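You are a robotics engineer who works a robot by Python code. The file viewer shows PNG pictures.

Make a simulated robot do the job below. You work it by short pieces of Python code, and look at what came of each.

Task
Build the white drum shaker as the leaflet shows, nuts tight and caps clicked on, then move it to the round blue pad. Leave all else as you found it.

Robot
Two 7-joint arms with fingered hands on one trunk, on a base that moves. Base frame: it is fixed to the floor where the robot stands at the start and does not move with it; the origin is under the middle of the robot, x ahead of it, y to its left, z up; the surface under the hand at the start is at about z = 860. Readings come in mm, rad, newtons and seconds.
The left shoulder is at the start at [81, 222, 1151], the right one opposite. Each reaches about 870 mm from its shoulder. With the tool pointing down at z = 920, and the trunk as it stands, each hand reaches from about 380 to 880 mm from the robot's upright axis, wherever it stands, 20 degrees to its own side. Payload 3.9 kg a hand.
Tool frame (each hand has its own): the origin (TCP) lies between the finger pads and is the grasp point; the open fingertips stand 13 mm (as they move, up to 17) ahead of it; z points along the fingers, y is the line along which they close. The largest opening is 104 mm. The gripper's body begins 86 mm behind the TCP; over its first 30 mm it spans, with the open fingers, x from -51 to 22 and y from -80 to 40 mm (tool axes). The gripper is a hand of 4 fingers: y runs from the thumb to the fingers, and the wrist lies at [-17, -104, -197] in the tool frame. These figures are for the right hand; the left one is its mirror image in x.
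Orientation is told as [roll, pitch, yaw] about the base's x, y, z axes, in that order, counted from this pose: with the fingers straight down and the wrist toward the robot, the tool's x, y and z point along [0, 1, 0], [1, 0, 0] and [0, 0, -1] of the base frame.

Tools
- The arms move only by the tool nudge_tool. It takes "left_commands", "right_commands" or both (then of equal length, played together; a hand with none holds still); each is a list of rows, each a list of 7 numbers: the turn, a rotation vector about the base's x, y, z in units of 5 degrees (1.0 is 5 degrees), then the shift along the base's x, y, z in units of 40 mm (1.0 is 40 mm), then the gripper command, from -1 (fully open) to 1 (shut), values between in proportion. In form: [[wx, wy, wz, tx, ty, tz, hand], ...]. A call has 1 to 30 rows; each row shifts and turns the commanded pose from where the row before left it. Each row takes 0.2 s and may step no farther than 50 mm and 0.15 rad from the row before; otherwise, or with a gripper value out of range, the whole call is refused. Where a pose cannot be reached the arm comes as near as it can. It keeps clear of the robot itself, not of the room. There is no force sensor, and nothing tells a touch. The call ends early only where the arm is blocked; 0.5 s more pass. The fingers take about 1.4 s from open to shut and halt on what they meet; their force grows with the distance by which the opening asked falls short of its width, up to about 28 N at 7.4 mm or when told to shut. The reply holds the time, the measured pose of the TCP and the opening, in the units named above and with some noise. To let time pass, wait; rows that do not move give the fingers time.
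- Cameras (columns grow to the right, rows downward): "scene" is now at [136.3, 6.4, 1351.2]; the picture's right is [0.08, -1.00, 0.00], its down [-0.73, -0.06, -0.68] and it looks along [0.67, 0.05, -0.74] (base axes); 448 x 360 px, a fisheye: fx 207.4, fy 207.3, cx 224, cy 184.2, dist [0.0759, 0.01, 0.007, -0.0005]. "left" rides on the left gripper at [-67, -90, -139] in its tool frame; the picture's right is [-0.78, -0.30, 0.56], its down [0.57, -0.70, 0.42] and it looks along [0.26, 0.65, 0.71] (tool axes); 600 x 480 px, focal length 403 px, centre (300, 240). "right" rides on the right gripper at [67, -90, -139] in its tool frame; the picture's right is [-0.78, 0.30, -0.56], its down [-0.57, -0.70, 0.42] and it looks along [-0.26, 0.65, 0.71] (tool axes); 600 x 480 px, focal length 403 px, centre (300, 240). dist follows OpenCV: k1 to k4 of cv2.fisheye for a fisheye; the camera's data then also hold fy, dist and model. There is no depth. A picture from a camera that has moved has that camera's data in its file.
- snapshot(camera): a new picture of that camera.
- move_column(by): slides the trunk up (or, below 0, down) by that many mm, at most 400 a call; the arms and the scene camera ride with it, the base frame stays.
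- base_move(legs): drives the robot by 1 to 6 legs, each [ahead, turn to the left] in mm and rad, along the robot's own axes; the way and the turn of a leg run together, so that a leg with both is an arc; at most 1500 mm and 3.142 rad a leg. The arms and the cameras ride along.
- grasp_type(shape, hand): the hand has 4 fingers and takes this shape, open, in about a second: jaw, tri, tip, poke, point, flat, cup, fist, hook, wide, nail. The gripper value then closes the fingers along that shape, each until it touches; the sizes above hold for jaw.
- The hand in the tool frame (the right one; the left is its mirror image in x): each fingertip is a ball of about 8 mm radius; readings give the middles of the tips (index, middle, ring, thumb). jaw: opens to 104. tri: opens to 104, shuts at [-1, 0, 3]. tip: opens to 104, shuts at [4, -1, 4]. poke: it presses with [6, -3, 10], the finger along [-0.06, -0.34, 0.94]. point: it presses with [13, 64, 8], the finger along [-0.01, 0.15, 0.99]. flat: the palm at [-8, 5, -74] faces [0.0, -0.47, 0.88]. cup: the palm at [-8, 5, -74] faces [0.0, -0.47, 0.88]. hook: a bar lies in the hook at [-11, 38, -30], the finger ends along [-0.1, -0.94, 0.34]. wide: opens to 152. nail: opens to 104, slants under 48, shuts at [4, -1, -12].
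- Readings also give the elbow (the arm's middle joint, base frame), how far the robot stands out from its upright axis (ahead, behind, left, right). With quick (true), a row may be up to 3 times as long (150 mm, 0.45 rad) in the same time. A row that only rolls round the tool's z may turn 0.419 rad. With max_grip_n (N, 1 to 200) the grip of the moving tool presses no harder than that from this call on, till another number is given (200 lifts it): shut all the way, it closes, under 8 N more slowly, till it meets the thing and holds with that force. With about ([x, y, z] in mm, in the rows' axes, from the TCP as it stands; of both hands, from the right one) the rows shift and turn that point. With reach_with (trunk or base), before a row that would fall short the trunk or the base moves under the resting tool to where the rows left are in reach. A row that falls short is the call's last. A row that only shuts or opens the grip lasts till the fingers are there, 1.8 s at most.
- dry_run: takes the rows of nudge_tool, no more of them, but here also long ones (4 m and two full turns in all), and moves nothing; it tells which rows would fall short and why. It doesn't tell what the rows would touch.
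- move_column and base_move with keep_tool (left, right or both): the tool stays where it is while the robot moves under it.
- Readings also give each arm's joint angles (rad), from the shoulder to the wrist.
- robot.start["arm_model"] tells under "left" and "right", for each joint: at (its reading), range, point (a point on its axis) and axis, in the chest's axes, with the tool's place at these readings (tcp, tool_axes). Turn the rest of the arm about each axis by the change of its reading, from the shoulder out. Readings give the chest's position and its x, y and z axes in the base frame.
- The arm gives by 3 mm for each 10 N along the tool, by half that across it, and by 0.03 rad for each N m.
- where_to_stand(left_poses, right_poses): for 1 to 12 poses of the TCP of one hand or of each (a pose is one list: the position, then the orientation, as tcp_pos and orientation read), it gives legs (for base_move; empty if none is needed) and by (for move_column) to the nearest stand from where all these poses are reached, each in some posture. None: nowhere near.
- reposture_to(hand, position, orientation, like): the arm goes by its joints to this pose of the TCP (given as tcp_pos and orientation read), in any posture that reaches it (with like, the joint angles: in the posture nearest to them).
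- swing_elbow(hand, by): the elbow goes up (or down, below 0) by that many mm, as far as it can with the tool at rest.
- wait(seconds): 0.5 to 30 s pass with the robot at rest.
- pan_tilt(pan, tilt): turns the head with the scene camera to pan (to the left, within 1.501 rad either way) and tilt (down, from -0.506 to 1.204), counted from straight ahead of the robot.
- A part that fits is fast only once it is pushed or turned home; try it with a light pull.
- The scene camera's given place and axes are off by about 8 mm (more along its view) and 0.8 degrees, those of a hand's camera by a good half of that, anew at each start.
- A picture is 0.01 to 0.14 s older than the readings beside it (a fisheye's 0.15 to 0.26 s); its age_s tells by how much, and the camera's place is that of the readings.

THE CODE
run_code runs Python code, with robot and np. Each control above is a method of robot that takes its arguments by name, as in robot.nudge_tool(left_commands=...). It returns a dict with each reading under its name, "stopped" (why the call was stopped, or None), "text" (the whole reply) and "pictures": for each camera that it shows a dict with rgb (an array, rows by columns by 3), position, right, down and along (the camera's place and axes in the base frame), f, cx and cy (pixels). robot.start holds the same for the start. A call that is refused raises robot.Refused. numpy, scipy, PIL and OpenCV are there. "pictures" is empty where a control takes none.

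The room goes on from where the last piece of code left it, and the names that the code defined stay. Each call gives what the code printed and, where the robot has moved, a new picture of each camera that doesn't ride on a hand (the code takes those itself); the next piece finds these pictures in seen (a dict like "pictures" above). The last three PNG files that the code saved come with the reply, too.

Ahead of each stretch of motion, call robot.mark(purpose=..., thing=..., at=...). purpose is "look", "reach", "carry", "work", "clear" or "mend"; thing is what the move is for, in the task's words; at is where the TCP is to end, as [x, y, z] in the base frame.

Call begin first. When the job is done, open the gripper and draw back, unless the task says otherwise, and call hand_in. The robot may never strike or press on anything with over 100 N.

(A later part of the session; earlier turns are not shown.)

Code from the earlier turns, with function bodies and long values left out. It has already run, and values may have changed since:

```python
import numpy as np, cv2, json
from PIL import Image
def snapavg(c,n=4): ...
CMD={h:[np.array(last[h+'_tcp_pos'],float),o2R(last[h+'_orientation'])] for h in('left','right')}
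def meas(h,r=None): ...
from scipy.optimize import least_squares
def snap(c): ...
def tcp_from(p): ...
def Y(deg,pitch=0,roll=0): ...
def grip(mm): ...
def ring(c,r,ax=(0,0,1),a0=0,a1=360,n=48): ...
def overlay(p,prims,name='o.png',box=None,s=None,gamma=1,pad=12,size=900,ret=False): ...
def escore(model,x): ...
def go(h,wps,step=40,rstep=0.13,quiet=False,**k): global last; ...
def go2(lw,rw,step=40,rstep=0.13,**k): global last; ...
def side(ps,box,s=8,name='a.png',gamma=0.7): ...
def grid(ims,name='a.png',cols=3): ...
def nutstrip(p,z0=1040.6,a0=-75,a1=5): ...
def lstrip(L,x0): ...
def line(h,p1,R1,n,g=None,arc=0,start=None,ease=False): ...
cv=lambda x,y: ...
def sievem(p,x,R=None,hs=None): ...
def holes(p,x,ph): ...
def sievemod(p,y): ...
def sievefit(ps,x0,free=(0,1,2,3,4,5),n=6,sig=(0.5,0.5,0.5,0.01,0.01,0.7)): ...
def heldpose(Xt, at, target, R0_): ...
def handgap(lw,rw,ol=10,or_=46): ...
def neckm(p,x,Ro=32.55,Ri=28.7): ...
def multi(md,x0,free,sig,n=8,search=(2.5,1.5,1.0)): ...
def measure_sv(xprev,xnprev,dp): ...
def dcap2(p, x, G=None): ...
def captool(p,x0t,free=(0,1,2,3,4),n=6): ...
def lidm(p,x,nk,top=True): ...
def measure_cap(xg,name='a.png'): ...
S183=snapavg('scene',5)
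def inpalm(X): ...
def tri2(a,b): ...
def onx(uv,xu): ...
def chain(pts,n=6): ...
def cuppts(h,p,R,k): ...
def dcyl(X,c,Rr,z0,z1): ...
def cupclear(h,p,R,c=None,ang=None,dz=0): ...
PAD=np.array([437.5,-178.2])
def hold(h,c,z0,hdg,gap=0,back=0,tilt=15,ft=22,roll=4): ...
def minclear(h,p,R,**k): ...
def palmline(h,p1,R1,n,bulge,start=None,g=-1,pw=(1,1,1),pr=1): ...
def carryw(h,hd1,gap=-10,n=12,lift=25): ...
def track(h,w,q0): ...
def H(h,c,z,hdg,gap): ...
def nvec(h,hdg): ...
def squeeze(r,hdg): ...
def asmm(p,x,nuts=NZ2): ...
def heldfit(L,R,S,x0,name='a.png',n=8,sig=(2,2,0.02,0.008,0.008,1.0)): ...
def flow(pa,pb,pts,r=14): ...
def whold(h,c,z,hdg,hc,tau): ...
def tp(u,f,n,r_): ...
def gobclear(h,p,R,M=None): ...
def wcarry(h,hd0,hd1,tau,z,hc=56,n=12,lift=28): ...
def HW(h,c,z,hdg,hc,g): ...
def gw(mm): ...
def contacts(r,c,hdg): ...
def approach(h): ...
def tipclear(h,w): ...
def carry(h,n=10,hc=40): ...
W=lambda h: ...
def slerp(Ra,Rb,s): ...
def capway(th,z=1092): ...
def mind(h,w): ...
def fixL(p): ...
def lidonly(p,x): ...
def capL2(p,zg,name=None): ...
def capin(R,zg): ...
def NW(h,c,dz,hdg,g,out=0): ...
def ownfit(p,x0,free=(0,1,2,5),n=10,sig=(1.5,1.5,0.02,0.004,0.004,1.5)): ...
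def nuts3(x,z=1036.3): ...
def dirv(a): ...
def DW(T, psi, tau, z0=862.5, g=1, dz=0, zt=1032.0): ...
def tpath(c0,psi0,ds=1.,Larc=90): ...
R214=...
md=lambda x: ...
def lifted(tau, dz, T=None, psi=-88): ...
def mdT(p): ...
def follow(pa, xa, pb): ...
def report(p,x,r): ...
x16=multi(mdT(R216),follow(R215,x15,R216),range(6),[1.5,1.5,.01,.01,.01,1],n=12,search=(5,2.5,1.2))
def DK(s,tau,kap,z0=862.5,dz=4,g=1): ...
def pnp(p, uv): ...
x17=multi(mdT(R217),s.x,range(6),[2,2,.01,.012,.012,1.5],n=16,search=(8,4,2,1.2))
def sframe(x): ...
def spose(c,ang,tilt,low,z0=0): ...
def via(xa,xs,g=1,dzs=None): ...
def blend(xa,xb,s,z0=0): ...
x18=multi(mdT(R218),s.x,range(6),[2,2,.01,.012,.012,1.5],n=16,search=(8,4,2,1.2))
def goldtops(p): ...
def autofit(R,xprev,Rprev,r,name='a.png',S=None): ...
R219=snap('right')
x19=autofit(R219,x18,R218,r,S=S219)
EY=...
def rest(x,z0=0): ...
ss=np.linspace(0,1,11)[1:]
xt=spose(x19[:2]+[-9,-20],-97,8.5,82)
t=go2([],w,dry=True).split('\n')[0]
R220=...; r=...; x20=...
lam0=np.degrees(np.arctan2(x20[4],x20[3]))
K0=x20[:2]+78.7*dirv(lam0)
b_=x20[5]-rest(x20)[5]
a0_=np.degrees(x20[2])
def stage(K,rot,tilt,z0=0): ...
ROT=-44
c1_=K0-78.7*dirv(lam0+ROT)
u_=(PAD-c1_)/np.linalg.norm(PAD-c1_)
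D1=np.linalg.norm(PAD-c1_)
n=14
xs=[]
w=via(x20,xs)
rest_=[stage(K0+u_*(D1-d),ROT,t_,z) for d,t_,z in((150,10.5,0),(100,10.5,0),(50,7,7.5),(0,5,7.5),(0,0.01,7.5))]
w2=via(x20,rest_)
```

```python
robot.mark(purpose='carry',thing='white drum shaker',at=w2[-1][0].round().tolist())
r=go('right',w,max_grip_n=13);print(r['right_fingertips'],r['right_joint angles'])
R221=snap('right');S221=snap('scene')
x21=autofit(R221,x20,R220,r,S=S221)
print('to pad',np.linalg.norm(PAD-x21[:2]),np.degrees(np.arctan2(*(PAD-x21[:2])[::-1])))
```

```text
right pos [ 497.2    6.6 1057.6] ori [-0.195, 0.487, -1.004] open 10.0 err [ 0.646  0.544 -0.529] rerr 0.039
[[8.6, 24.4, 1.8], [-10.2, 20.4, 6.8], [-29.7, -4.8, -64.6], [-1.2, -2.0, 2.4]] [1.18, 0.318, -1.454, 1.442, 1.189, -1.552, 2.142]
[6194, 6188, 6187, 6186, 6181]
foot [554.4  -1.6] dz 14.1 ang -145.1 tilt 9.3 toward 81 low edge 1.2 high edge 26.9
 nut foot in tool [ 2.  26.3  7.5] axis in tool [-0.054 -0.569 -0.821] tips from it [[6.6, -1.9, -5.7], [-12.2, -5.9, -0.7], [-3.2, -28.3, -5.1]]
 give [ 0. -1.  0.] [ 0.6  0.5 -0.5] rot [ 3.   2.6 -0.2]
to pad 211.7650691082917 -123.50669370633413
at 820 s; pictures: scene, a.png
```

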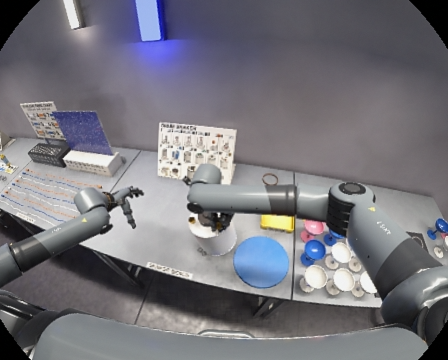

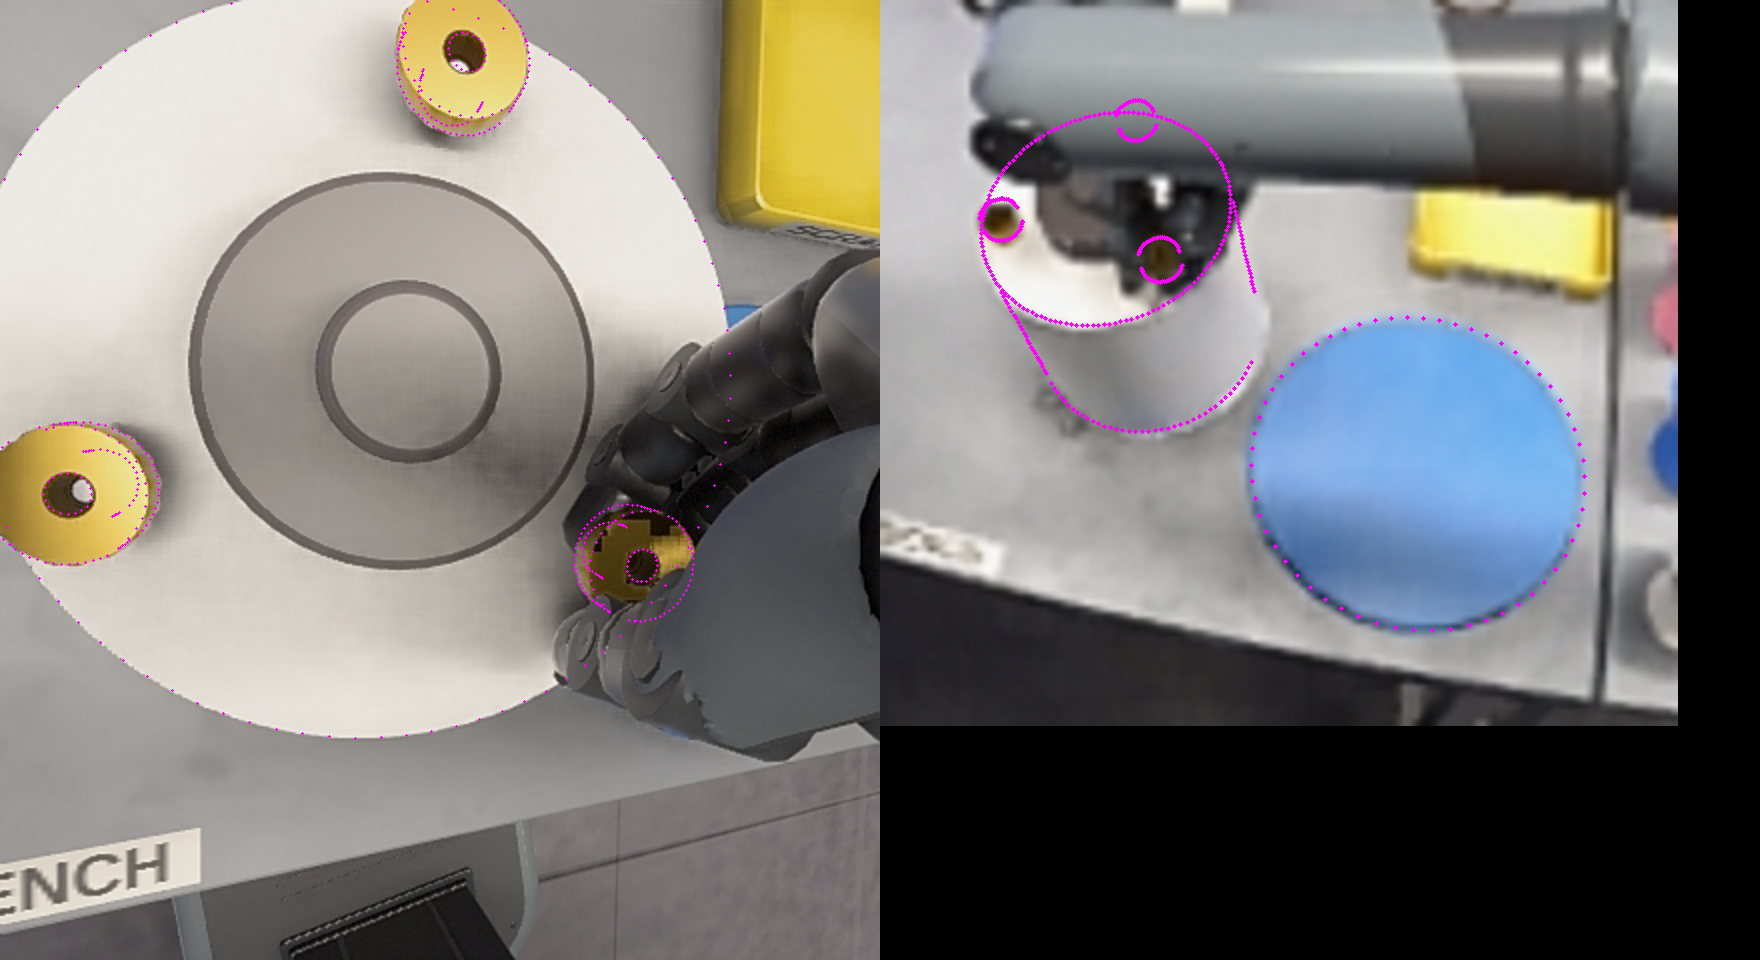

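```python
ACT=(tcp_from(R221)[0]+meas('right',r)[0])/2
D1=np.linalg.norm(PAD-x21[:2]);u_=(PAD-x21[:2])/D1
xs=[]
for d in(206,197,185,172,159,146,133,121,110,100,91,82,73,65,58):
    x=x21.copy();x[:2]=PAD-u_*d;x[5]+=np.interp(d,[50,105,150],[8.5,2,0]);xs.append(x)
w=via(x21,xs);t=go2([],w,dry=True).split('\n')[0];print(t)
if t.startswith('every'):
    r=go('right',w,max_grip_n=13);print(r['right_fingertips'],r['right_joint angles'])
    R222=snap('right');S222=snap('scene')
    x22=autofit(R222,x21,R221,r,S=S222)
    print('to pad',np.linalg.norm(PAD-x22[:2]),np.degrees(np.arctan2(*(PAD-x22[:2])[::-1])))
```

```text
every row is in reach
right pos [ 415.3 -120.2 1065.4] ori [-0.162, 0.457, -0.98] open 9.0 err [ 3.629  1.957 -0.284] rerr 0.028
[[8.9, 25.6, 0.9], [-11.0, 15.8, 5.8], [-29.7, -4.8, -64.6], [0.0, -4.1, 3.1]] [1.056, 0.834, -1.499, 2.046, 1.058, -1.524, 2.241]
[6303, 6302, 6302, 6302, 6302]
foot [ 472.5 -130. ] dz 24.7 ang -146.7 tilt 10.2 toward 81 low edge 10.5 high edge 38.8
 nut foot in tool [ 2.2 23.9  8.7] axis in tool [-0.016 -0.551 -0.835] tips from it [[6.7, 1.7, -7.8], [-13.2, -8.1, -2.9], [-2.2, -28.0, -5.6]]
 give [3.  0.9 2.4] [ 3.6  2.  -0.3] rot [ 2.  -1.5  0.5]
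to pad 59.59687856687269 -126.01587722198089
at 824 s; pictures: scene, a.png
```

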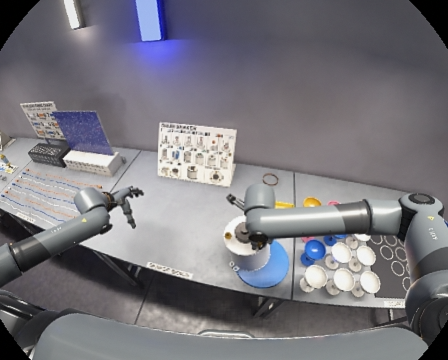

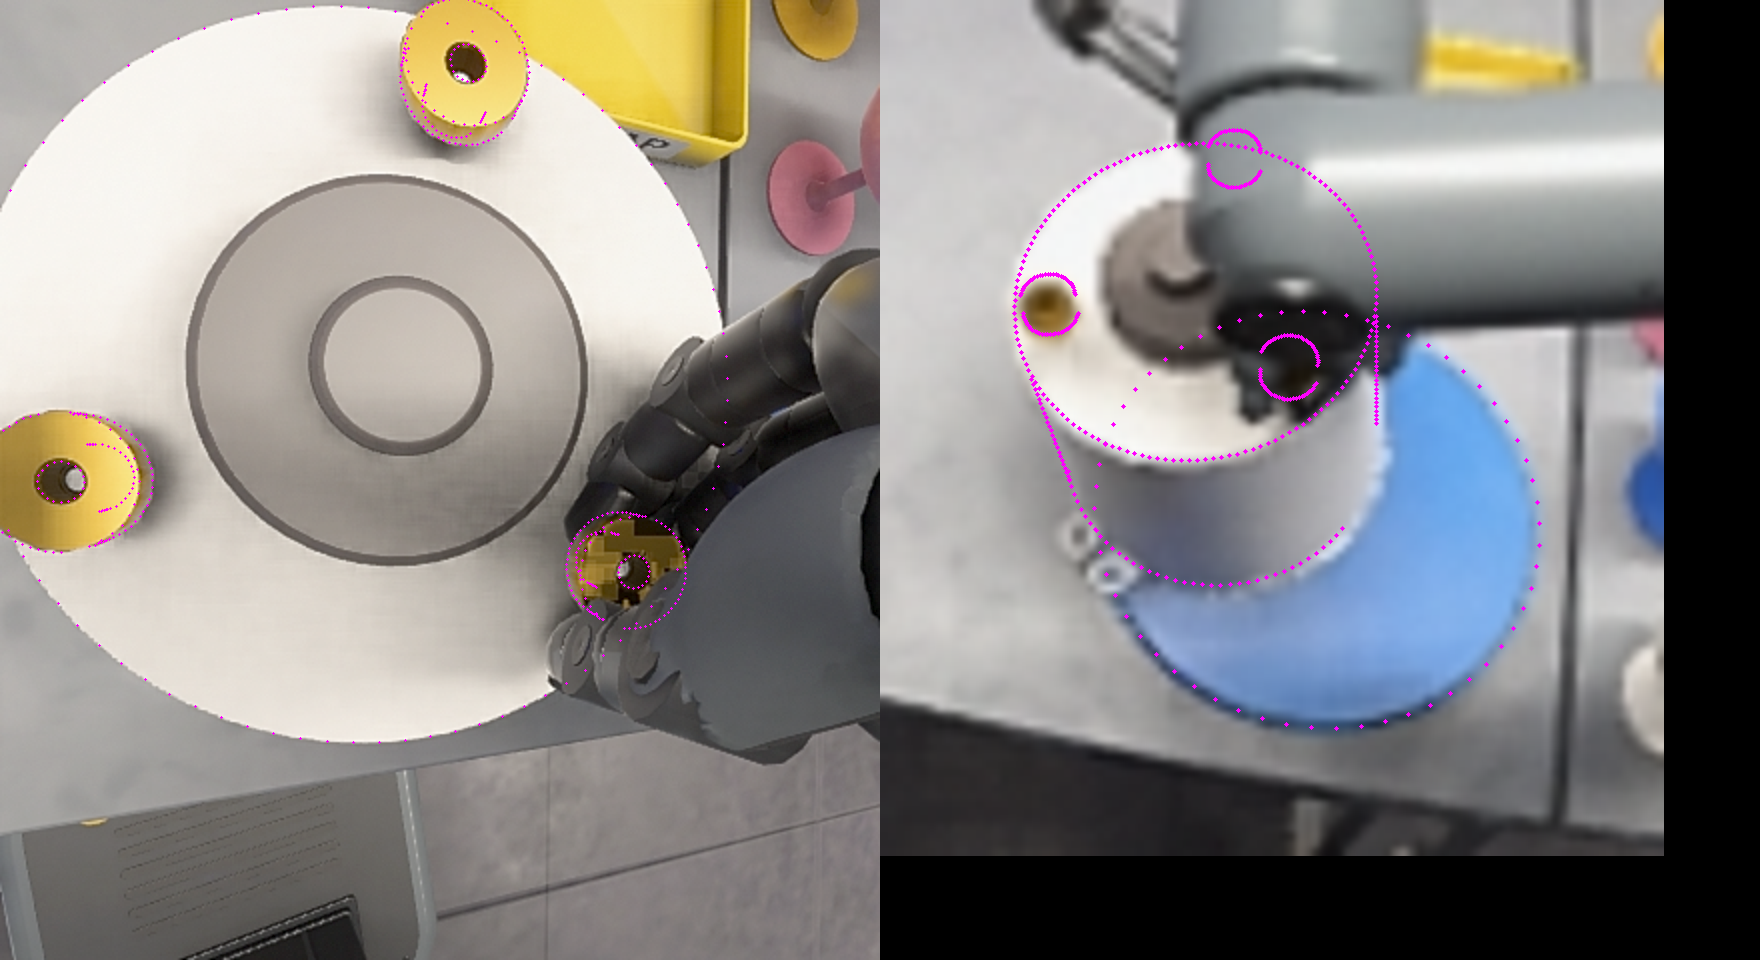

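```python
ACT=(tcp_from(R222)[0]+meas('right',r)[0])/2
x22b=x22.copy();x22b[[0,1,5]]+=ACT-tcp_from(R222)[0]
BASEP=np.vstack([EY]+[np.array([np.r_[rr*dirv(b),0] for b in range(0,360,4)]) for rr in range(10,80,2)])
def onpad(x,zp):
    x=x.copy();x[5]=0;o,F=sframe(x);X=o+BASEP@F.T;m=np.linalg.norm(X[:,:2]-PAD,axis=1)<116;x[5]=zp-(X[m,2]-862.5).min();return x
zp=x22b[5]-onpad(x22b,0)[5];print('pad top by this fit',zp)
D1=np.linalg.norm(PAD-x22b[:2]);u_=(PAD-x22b[:2])/D1;lam=np.degrees(np.arctan2(x22b[4],x22b[3]));xs=[]
for d,t_ in((55,10.2),(47,10),(38,9.6),(29,9),(20,8.2),(12,7.2),(5,6.1),(1,4.9),(0,3.7),(0,2.5),(0,1.4),(0,0.6),(0,0.001)):
    xs.append(onpad(spose(PAD-u_*d,np.degrees(x22b[2]),t_,lam),zp))
w=via(x22b,xs);e_=ACT-CMD['right'][0]
w=[(a[0]+np.r_[e_[:2],0]*np.clip((i-6)/5,0,1),a[1],a[2]) for i,a in enumerate(w)]
print([a[0].round().tolist() for a in w]);t=go2([],w,dry=True).split('\n')[0];print(t)
if t.startswith('every'):
    r=go('right',w,max_grip_n=13);print(r['right_fingertips'],r['right_joint angles'])
    R223=snap('right');S223=snap('scene')
    x23=autofit(R223,x22,R222,r,S=S223)
    print('to pad',np.linalg.norm(PAD-x23[:2]),np.degrees(np.arctan2(*(PAD-x23[:2])[::-1])))
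```

```text
pad top by this fit 12.336590000789492
[[409.0, -126.0, 1067.0], [404.0, -133.0, 1068.0], [398.0, -142.0, 1068.0], [393.0, -151.0, 1067.0], [387.0, -161.0, 1066.0], [382.0, -171.0, 1064.0], [377.0, -180.0, 1063.0], [375.0, -187.0, 1061.0], [375.0, -191.0, 1059.0], [375.0, -194.0, 1056.0], [375.0, -198.0, 1054.0], [375.0, -200.0, 1053.0], [375.0, -202.0, 1052.0]]
every row is in reach
right pos [ 375.1 -202.1 1053.7] ori [-0.017, 0.56, -0.904] open 7.6 err [ 0.41  -0.524  1.983] rerr 0.031
[[8.9, 25.6, 0.9], [-11.8, 14.8, 6.4], [-29.7, -4.8, -64.6], [0.0, -4.1, 3.1]] [0.887, 1.208, -1.485, 2.231, 0.962, -1.232, 2.089]
[6923, 6917, 6910, 6898, 6896]
foot [ 436.5 -179.1] dz 15.9 ang -141.3 tilt 2.1 toward 107 low edge 12.9 high edge 18.8
 nut foot in tool [ 2.4 23.1  8.7] axis in tool [ 0.    -0.559 -0.829] tips from it [[6.5, 2.5, -7.8], [-14.2, -8.3, -2.3], [-2.4, -27.2, -5.6]]
 give [ 0.7 -0.4  4.5] [ 0.4 -0.5  2. ] rot [ 0.2 -3.3  0.4]
to pad 1.321305778117211 42.60470720337356
at 828 s; pictures: scene, a.png
```

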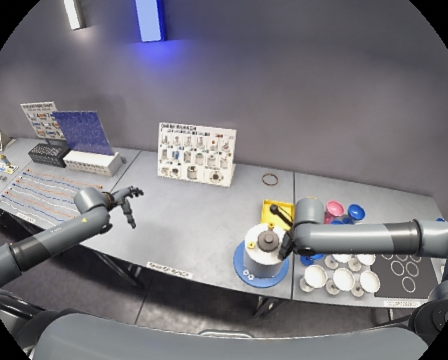

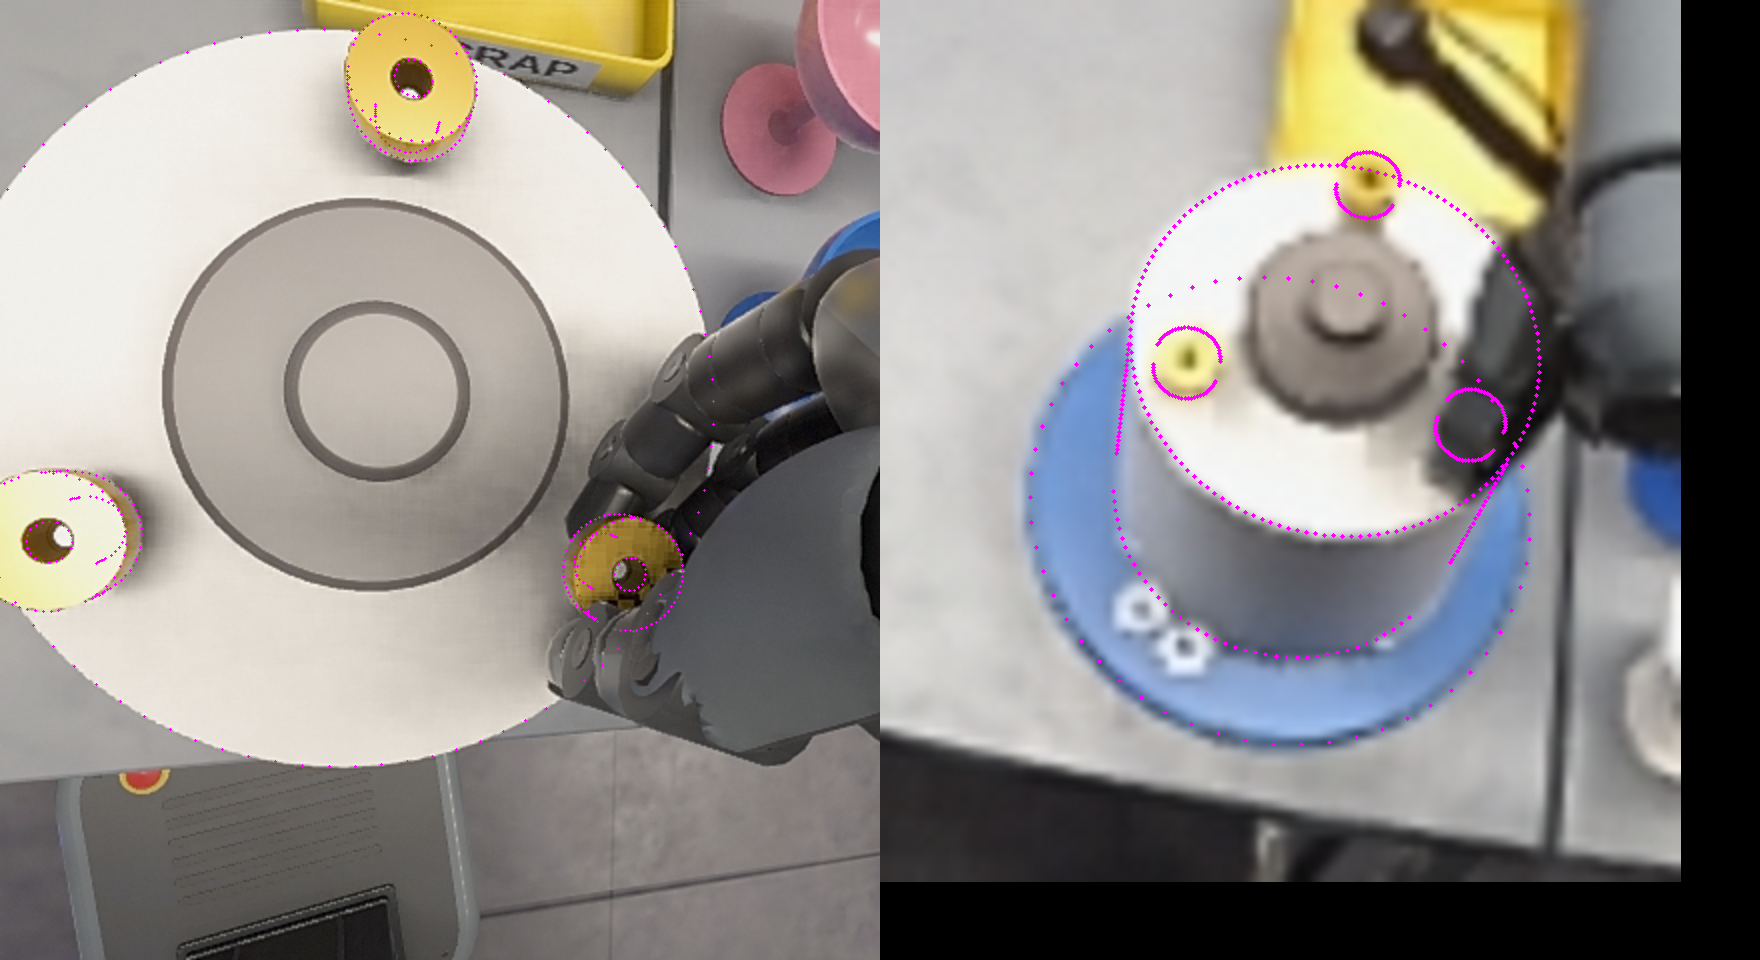

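```python
p,R=CMD['right'];f_=R[:,1].copy();f_[2]=0;f_/=np.linalg.norm(f_)
w=[(p+f_*a+[0,0,b],R,grip(o)) for o,a,b in((16,0,0),(24,0.5,1),(31,2,3),(38,4.5,6),(43,8,8),(43,13,9),(43,18,10),(43,23,11))]
robot.mark(purpose='clear',thing='white drum shaker',at=(w[-1][0]+[0,0,40]).round().tolist())
t=go2([],w,dry=True).split('\n')[0];print(t)
if t.startswith('every'):
    r=go('right',w,max_grip_n=25);print(r['right_fingertips'],r['right_joint angles'])
    R224=snap('right');S224=snap('scene');R224['dp']=np.zeros(6);S224['dp']=S183['dp'].copy()
    x0=np.r_[x23[:3],0,0,11]
    x24=multi(mdT(R224),x0,range(6),[4,4,.05,.015,.015,2],n=30,search=(14,8,4,2,1.2));report(R224,x24,r)
    grid([overlay(R224,mdT(R224)(x24),ret=True,box=(0,0,440,480),s=2,gamma=0.7),overlay(S224,asmm(S224,x24)+[(S224,*ring(np.r_[PAD,872],116,n=60))],ret=True,size=900,pad=16)],'a.png',cols=2)
```

```text
every row is in reach
right pos [ 384.6 -216.9 1058.4] ori [-0.045, 0.62, -0.895] open 42.2 err [-3.993  2.998 -4.317] rerr 0.050
[[10.3, 31.8, 1.0], [-11.2, 29.0, 5.5], [-29.6, -7.5, -53.4], [-0.1, -30.2, 3.0]] [0.922, 1.229, -1.473, 2.173, 1.098, -1.201, 1.96]
[(4197, [456.769, -197.176, -2.417, -0.1, 0.063, 15.234]), (4117, [440.235, -211.542, -2.52, 0.036, 0.182, 16.252]), (3623, [431.464, -196.667, -2.437, 0.043, 0.046, 11.888])]
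foot [ 456.8 -197.2] dz 15.2 ang -138.5 tilt 6.7 toward 148 low edge 5.9 high edge 24.6
 nut foot in tool [ 1.3 27.9 13. ] axis in tool [-0.071 -0.668 -0.741] tips from it [[9.0, 3.9, -12.0], [-12.5, 1.1, -7.5], [-1.4, -58.1, -10.0]]
 give [-3.7  2.7 -3.8] [-4.   3.  -4.3] rot [3.7 2.4 2.4]
at 831 s; pictures: scene, a.png
```

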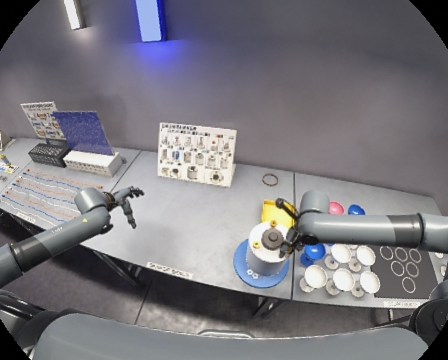

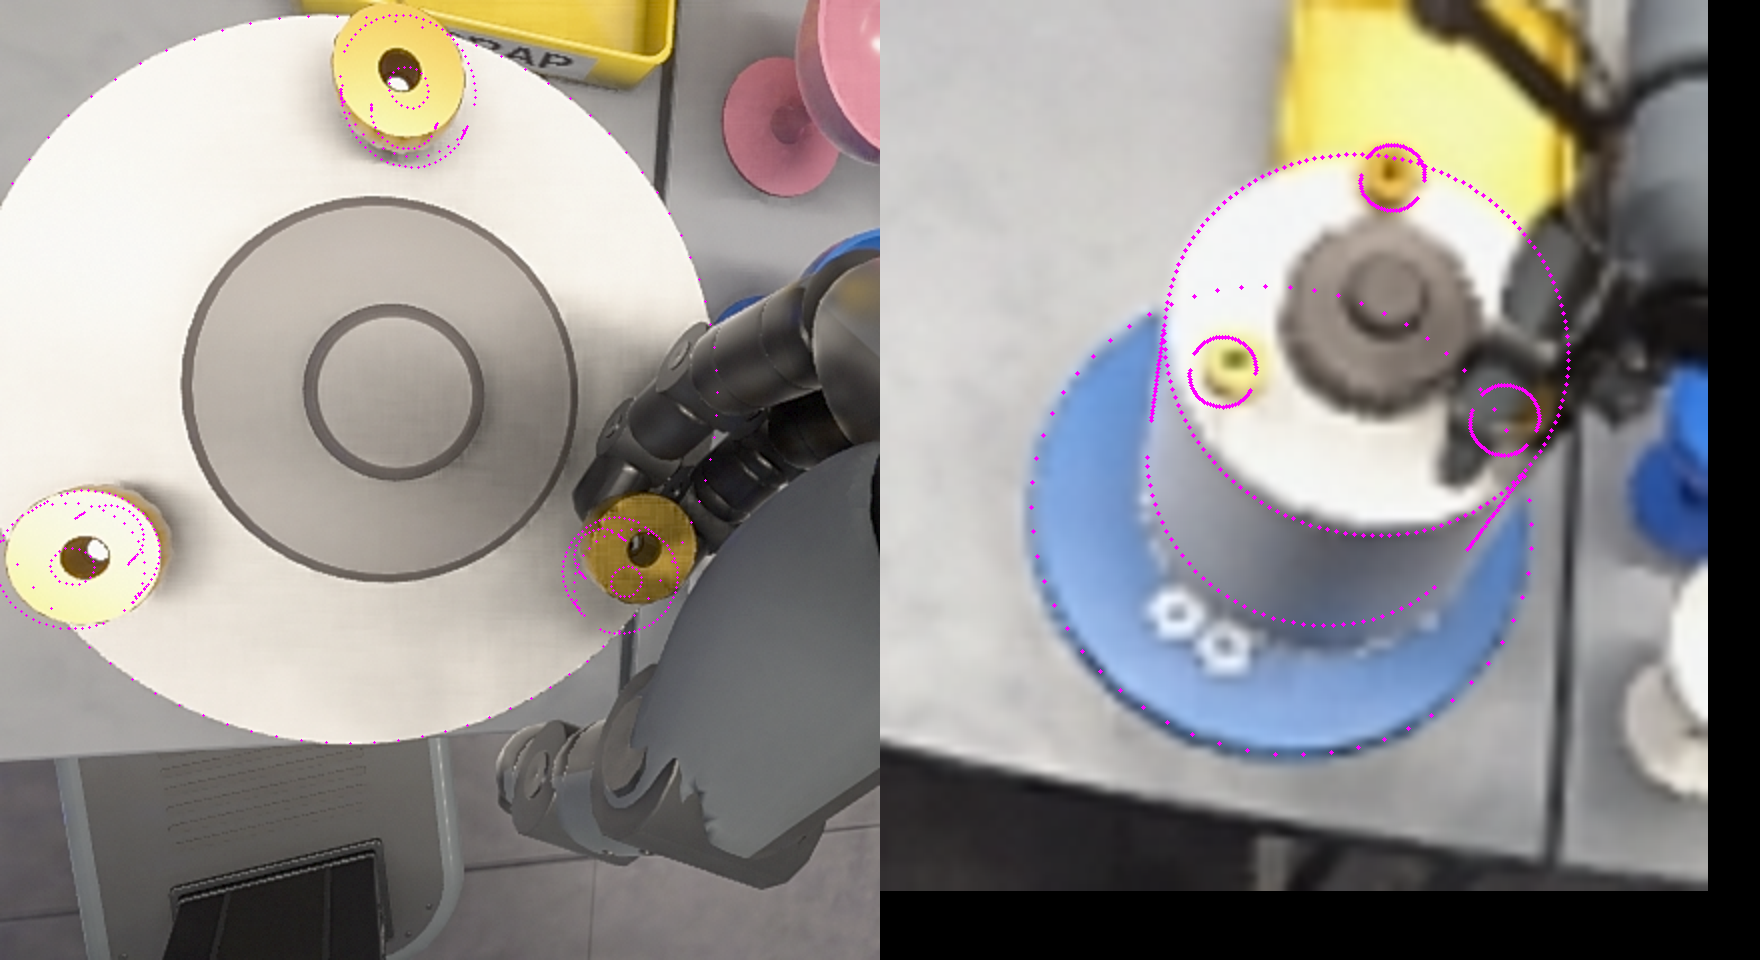

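```python
s=least_squares(pnp(R224,[(322.5,274),(200,34),(42,278.5),(198,196.5)]),x23);print(s.x,s.fun.round(1))
x24=multi(mdT(R224),s.x,range(6),[2,2,.01,.012,.012,1.5],n=24,search=(6,3,1.5,1.2));report(R224,x24,r)
def innut(p,x,r):
    t,Q=tcp_from(p);o,F=sframe(x);n=nuts3(x,1020)[0];T=t+np.array(r['right_fingertips'])@Q.T
    print('tips (radial, tangential, up)',((T-n)@F).round(1)[[0,1,3]].tolist(),'tool axes',(F.T@Q).round(2).T.tolist())
innut(R224,x24,r)
grid([overlay(R224,mdT(R224)(x24),ret=True,box=(0,0,440,480),s=2,gamma=0.7),overlay(S224,asmm(S224,x24)+[(S224,*ring(np.r_[PAD,872],116,n=60))],ret=True,size=900,pad=16)],'a.png',cols=2)
side([R223,R224],(265,190,385,330),s=7,name='b.png',gamma=0.45)
```

```text
[ 442.901 -192.683   -2.367    0.006    0.021   13.987] [ 0.3  0.1 -0.6  0.1 -0.2 -0.6  0.5  0.4]
[(7414, [447.695, -190.88, -2.371, -0.025, 0.01, 13.684]), (7408, [447.72, -190.897, -2.371, -0.025, 0.01, 13.684]), (7405, [447.721, -190.859, -2.371, -0.025, 0.01, 13.682])]
foot [ 447.7 -190.9] dz 13.7 ang -135.8 tilt 1.6 toward 158 low edge 11.5 high edge 15.9
 nut foot in tool [ 2.1 32.1  8.9] axis in tool [-0.049 -0.601 -0.798] tips from it [[8.2, -0.3, -7.9], [-13.3, -3.1, -3.4], [-2.2, -62.3, -5.9]]
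 give [-3.7  2.7 -3.8] [-4.   3.  -4.3] rot [3.7 2.4 2.4]
tips (radial, tangential, up) [[-8.2, 5.1, 6.1], [13.0, -1.3, 5.3], [-3.1, -46.1, 42.3]] tool axes [[-1.0, 0.07, -0.05], [0.08, 0.8, -0.6], [-0.0, -0.6, -0.8]]
at 831 s; pictures: a.png, b.png
```

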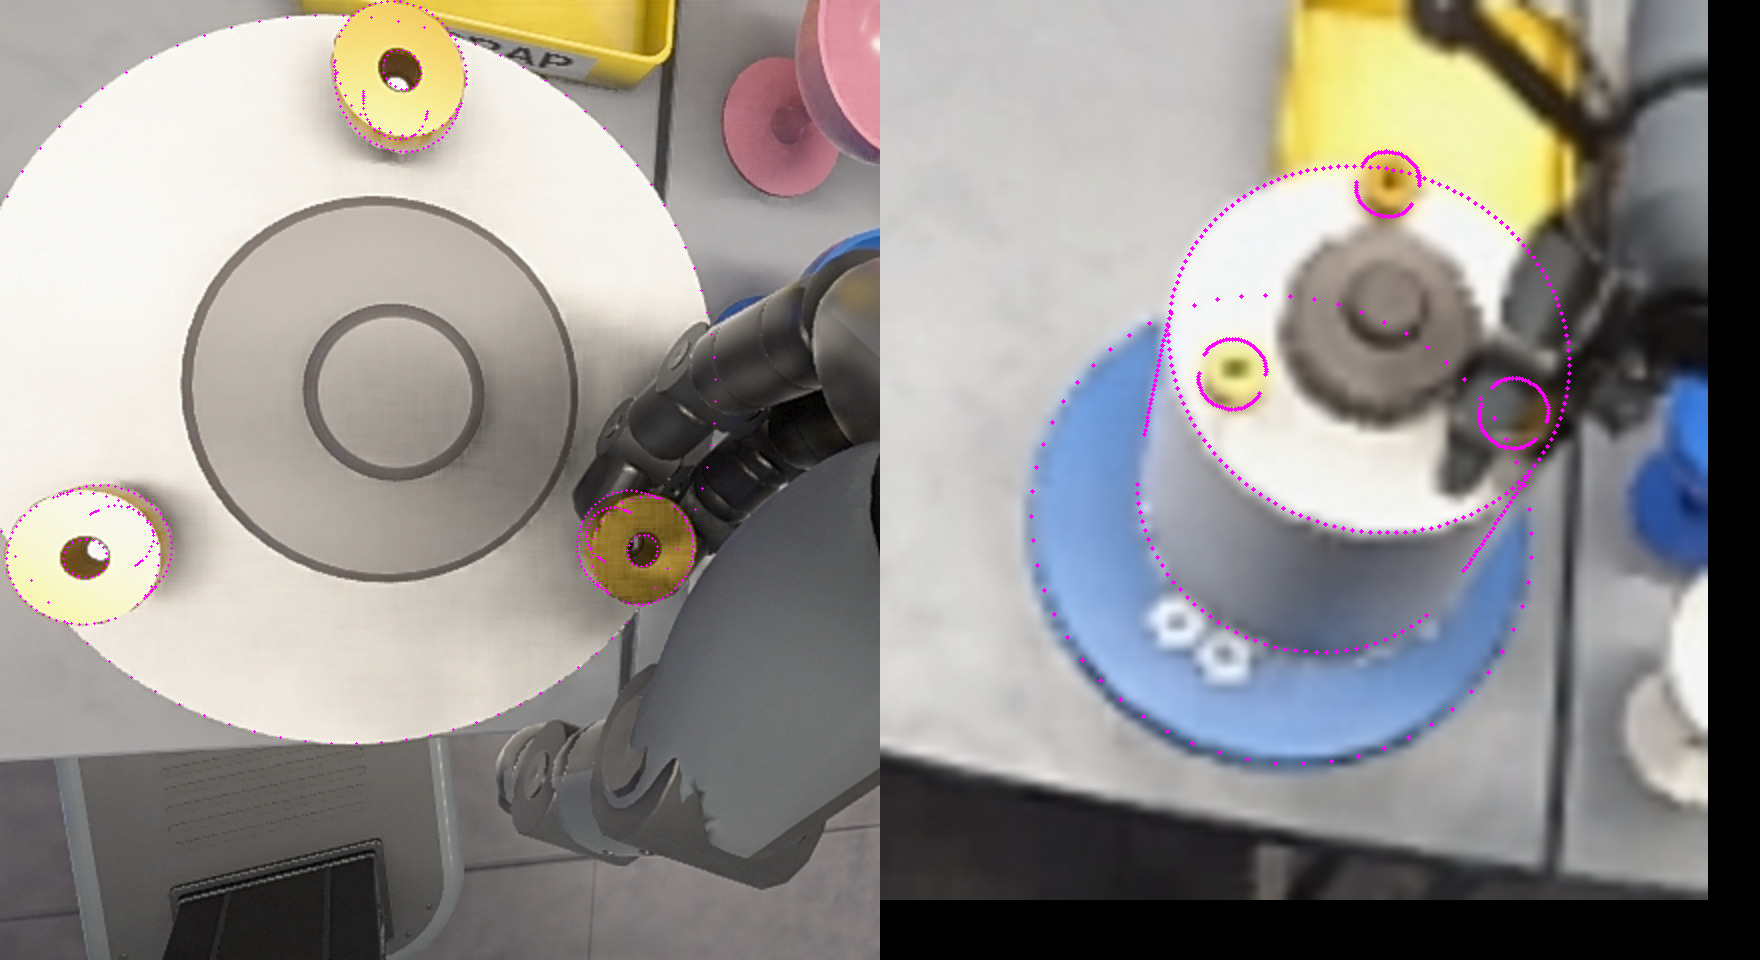

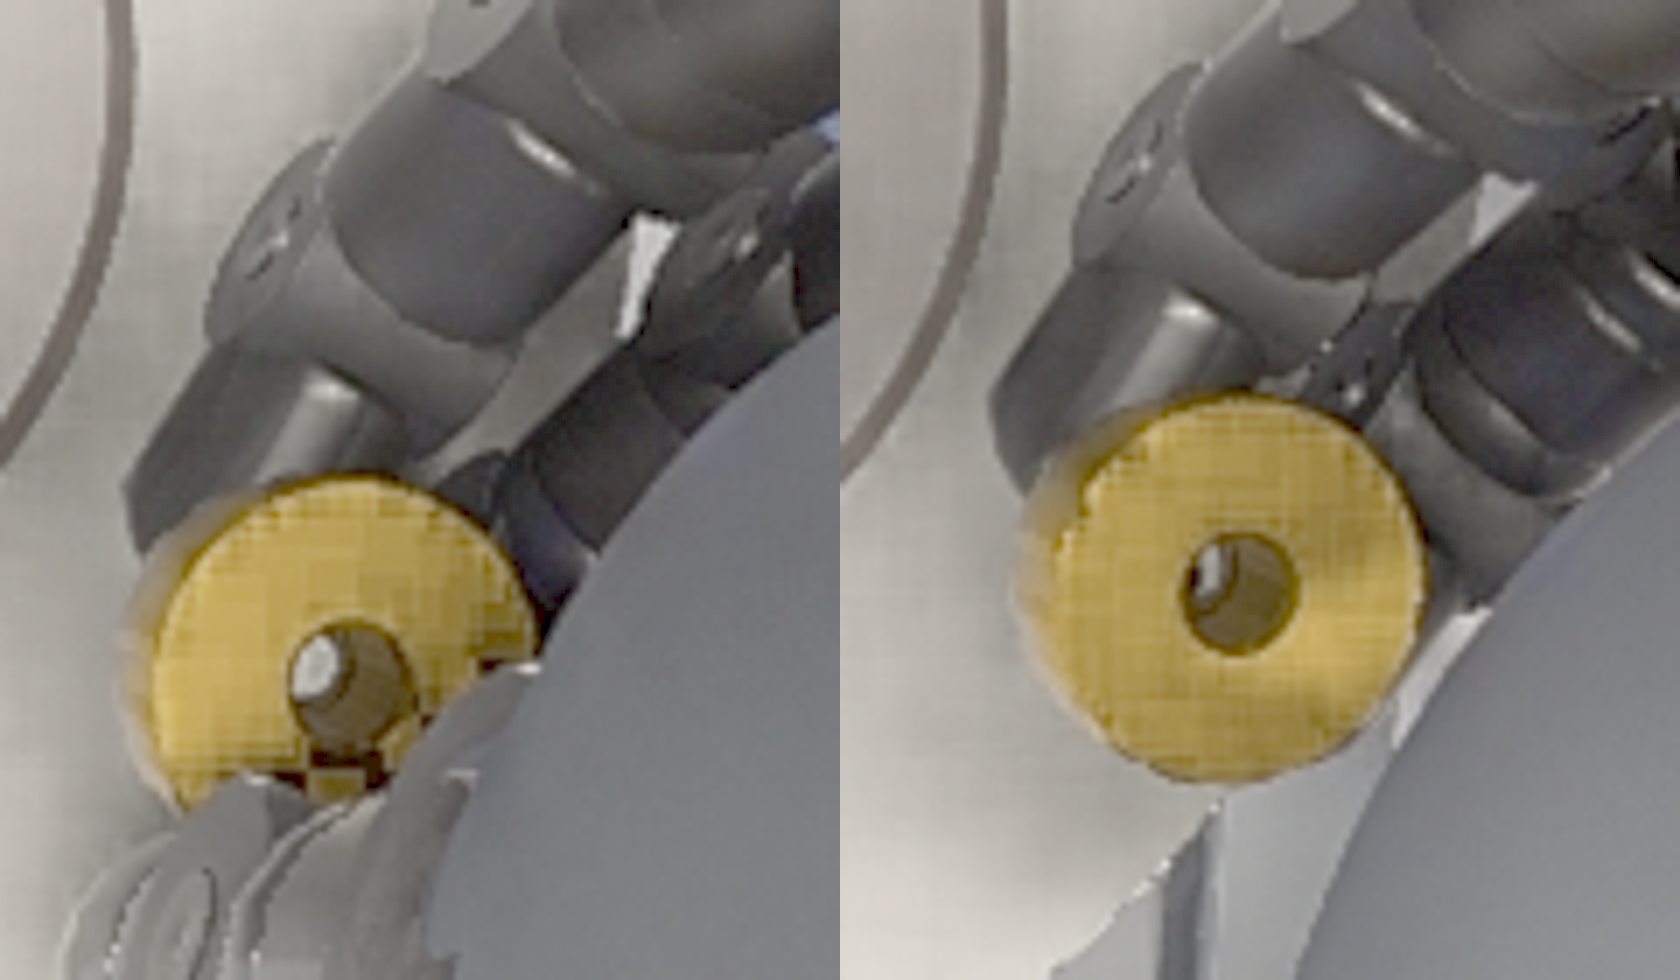

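```python
ACT=(tcp_from(R224)[0]+meas('right',r)[0])/2;p,R=CMD['right'];o_,F_=sframe(x24);f_=np.r_[F_[:2,1],0];f_/=np.linalg.norm(f_);print(ACT,f_)
g=grip(43)
w=[(ACT+f_*a+[0,0,b],R,g) for a,b in((3,-1),(2,-5),(3,-7.5),(6,-7.5),(9,-7.5),(12,-7.5),(15,-7.5),(18,-7))]
robot.mark(purpose='mend',thing='white drum shaker',at=w[-1][0].round().tolist())
r=go('right',w,max_grip_n=200);print(r['right_fingertips'])
R225=snap('right');S225=snap('scene');R225['dp']=np.zeros(6);S225['dp']=S183['dp'].copy()
cands=[multi(mdT(R225),x0,range(6),[2.5,2.5,.04,.015,.015,1.5],n=16,search=(12,6,3,1.5,1.2)) for x0 in(np.r_[x24[:3],0,0,11.5],follow(R224,x24,R225))]
x25=max(cands,key=lambda x:escore(mdT(R225),x));report(R225,x25,r);innut(R225,x25,r)
grid([overlay(R225,mdT(R225)(x25),ret=True,box=(0,0,440,480),s=2,gamma=0.6),overlay(S225,asmm(S225,x25)+[(S225,*ring(np.r_[PAD,872],116,n=60))],ret=True,size=900,pad=16)],'a.png',cols=2)
```

```text
[ 384.748 -217.061 1058.678] [ 0.697 -0.717  0.   ]
right pos [ 400.8 -233.8 1056.5] ori [-0.038, 0.564, -0.917] open 41.5 err [ 3.508 -3.83   4.822] rerr 0.015
[[8.8, 25.8, 3.1], [-11.5, 27.4, 3.8], [-29.6, -7.5, -53.4], [-0.1, -30.2, 3.0]]
[(7044, [448.771, -193.724, -2.373, -0.016, 0.002, 14.156]), (7012, [448.604, -193.896, -2.373, -0.015, 0.003, 14.108]), (7011, [449.375, -193.433, -2.372, -0.021, 0.001, 14.299])]
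[(2773, [449.203, -211.744, -2.358, 0.028, 0.047, 12.024]), (2671, [452.213, -213.708, -2.417, 0.007, 0.069, 16.538]), (2514, [453.527, -200.052, -2.29, 0.005, -0.04, 11.885])]
foot [ 448.8 -193.7] dz 14.2 ang -136.0 tilt 0.9 toward 172 low edge 12.8 high edge 15.5
 nut foot in tool [-0.9 15.1 18.3] axis in tool [-0.046 -0.543 -0.839] tips from it [[9.7, 10.7, -15.2], [-10.6, 12.3, -14.5], [0.8, -45.3, -15.3]]
 give [ 3.7 -3.   5.3] [ 3.5 -3.8  4.8] rot [-0.8 -1.4  0. ]
tips (radial, tangential, up) [[-8.4, 18.1, 6.5], [12.0, 17.1, 6.0], [-5.2, -29.4, 37.4]] tool axes [[-0.99, 0.09, -0.05], [0.1, 0.83, -0.54], [-0.01, -0.54, -0.84]]
at 833 s; pictures: scene, a.png
```

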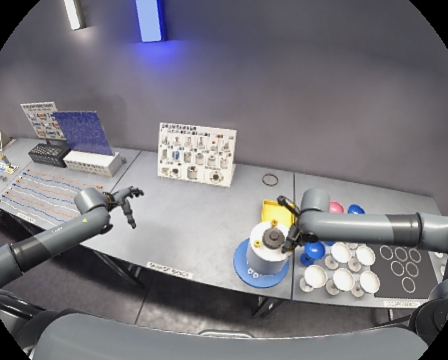

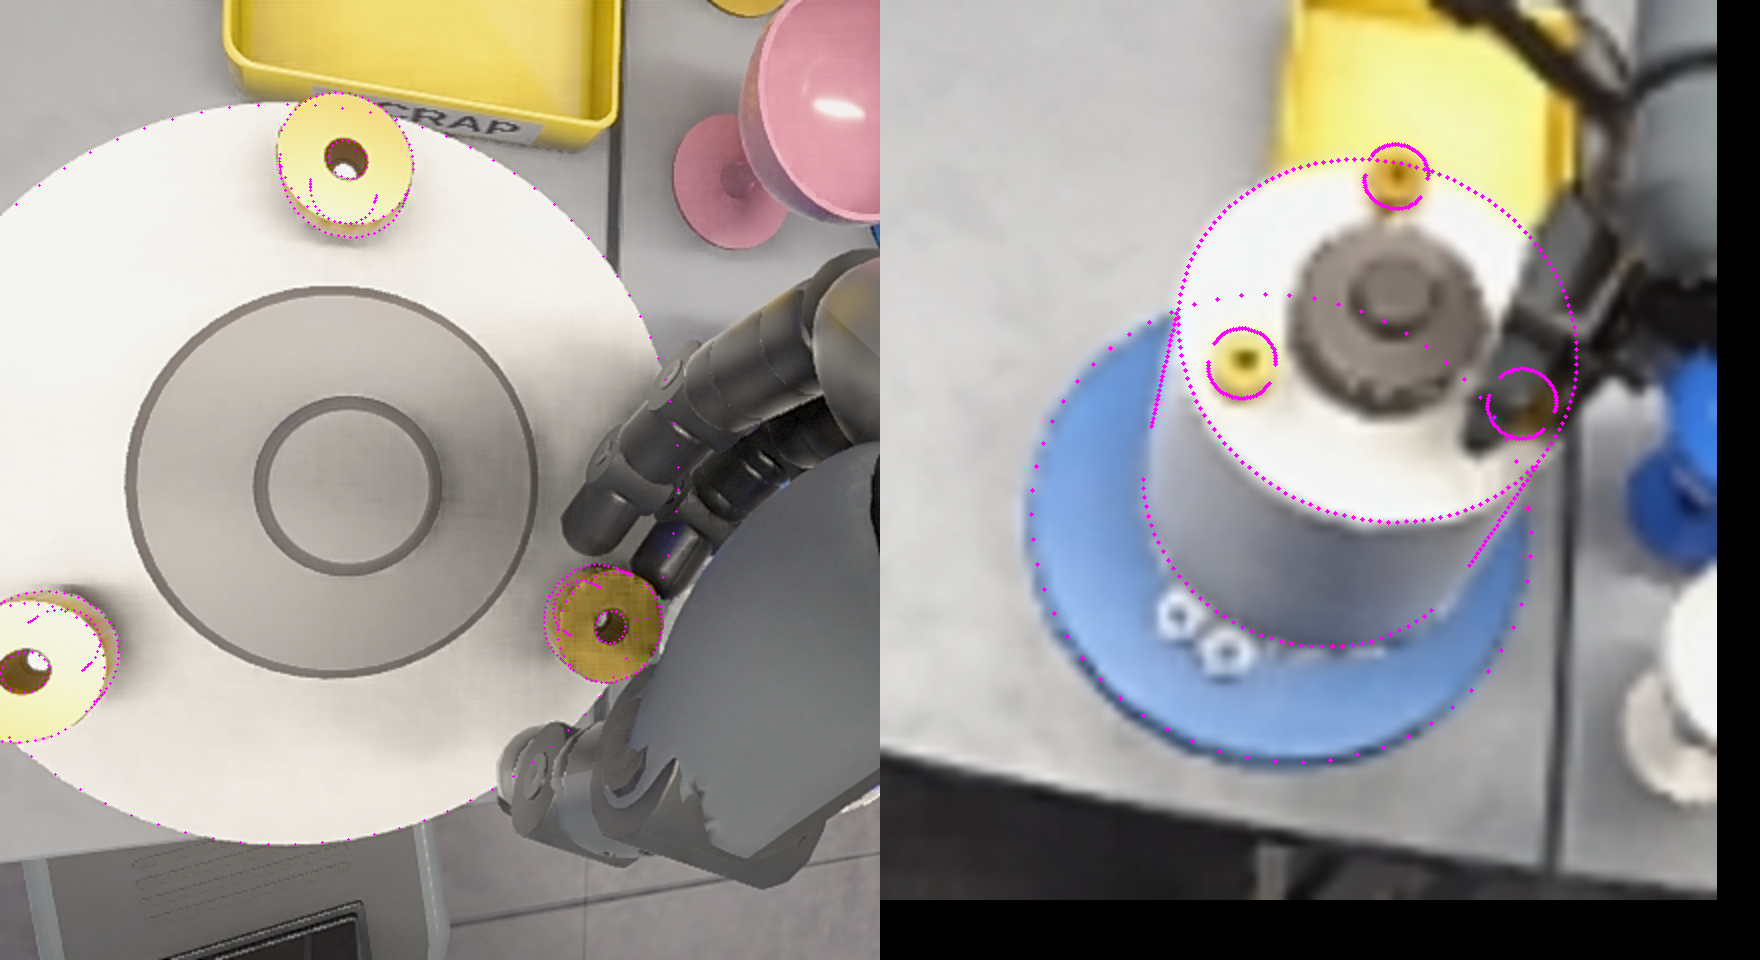

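```python
p,R=CMD['right'];ACT=(tcp_from(R225)[0]+meas('right',r)[0])/2
x25f=np.r_[x25[:2]+157*x25[3:5]*0.5,x25[2],0,0,12.5];nC=nuts3(x25,1020)[0]
Rv=Y(np.degrees(x25[2])+100.4);pv=nC-Rv@np.array([-1.8,2.3,33.]);print(pv,ACT)
w=[(ACT+f_*0+[0,0,0],R,g),(ACT+f_*2+[0,0,10],R,g),(ACT+f_*1+[0,0,22],slerp(R,Rv,.15),g)]
w+=[(ACT+(pv-ACT)*[s,s,0]+[0,0,z],slerp(R,Rv,s),grip(o)) for s,z,o in((.38,27,41),(.6,25,39),(.82,19,36))]+[(pv,Rv,grip(36))]
t=go2([],w,dry=True,rstep=0.145).split('\n')[0];print(t)
if t.startswith('every'):
    robot.mark(purpose='clear',thing='white drum shaker',at=pv.round().tolist())
    r=go('right',w,rstep=0.145);print(r['right_fingertips'],r['right_joint angles'])
    R226=snapavg('right',10);S226=snapavg('scene',5);R226['dp']=np.zeros(6);S226['dp']=S183['dp'].copy()
    x26=multi(mdT(R226),x25f,range(6),[2,2,.02,.008,.008,1.5],n=16,search=(8,4,2,1.2));report(R226,x26,r)
    Image.fromarray(np.hstack([R214['rgb'],R226['rgb']])).resize((1800,720),Image.BICUBIC).save('a.png')
```

```text
[ 400.8   -233.639 1066.508] [ 400.916 -233.398 1056.738]
every row is in reach
right pos [ 400.9 -234.2 1067.6] ori [0.002, 0.001, -0.623] open 36.4 err [ 0.1   -0.561  1.092] rerr 0.003
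[[9.2, 25.9, 4.1], [-11.2, 25.9, 4.8], [-29.6, -7.5, -53.4], [-0.1, -26.5, 3.5]] [0.873, 1.197, -1.696, 2.307, 0.213, -1.419, 2.168]
[(7377, [445.573, -191.011, -2.368, -0.004, -0.007, 12.773]), (7363, [445.539, -190.953, -2.368, -0.003, -0.007, 12.805]), (7350, [445.532, -190.993, -2.368, -0.003, -0.007, 12.806])]
foot [ 445.6 -191. ] dz 12.8 ang -135.7 tilt 0.4 toward -118 low edge 12.2 high edge 13.4
 nut foot in tool [-2.5  0.8 35.8] axis in tool [-0.008 -0.001 -1.   ] tips from it [[11.7, 25.1, -31.7], [-8.7, 25.1, -31.0], [2.4, -27.3, -32.3]]
 give [0.7 0.7 1.6] [ 0.1 -0.6  1.1] rot [ 0.1  0.2 -0.1]
at 838 s; pictures: scene, a.png
```

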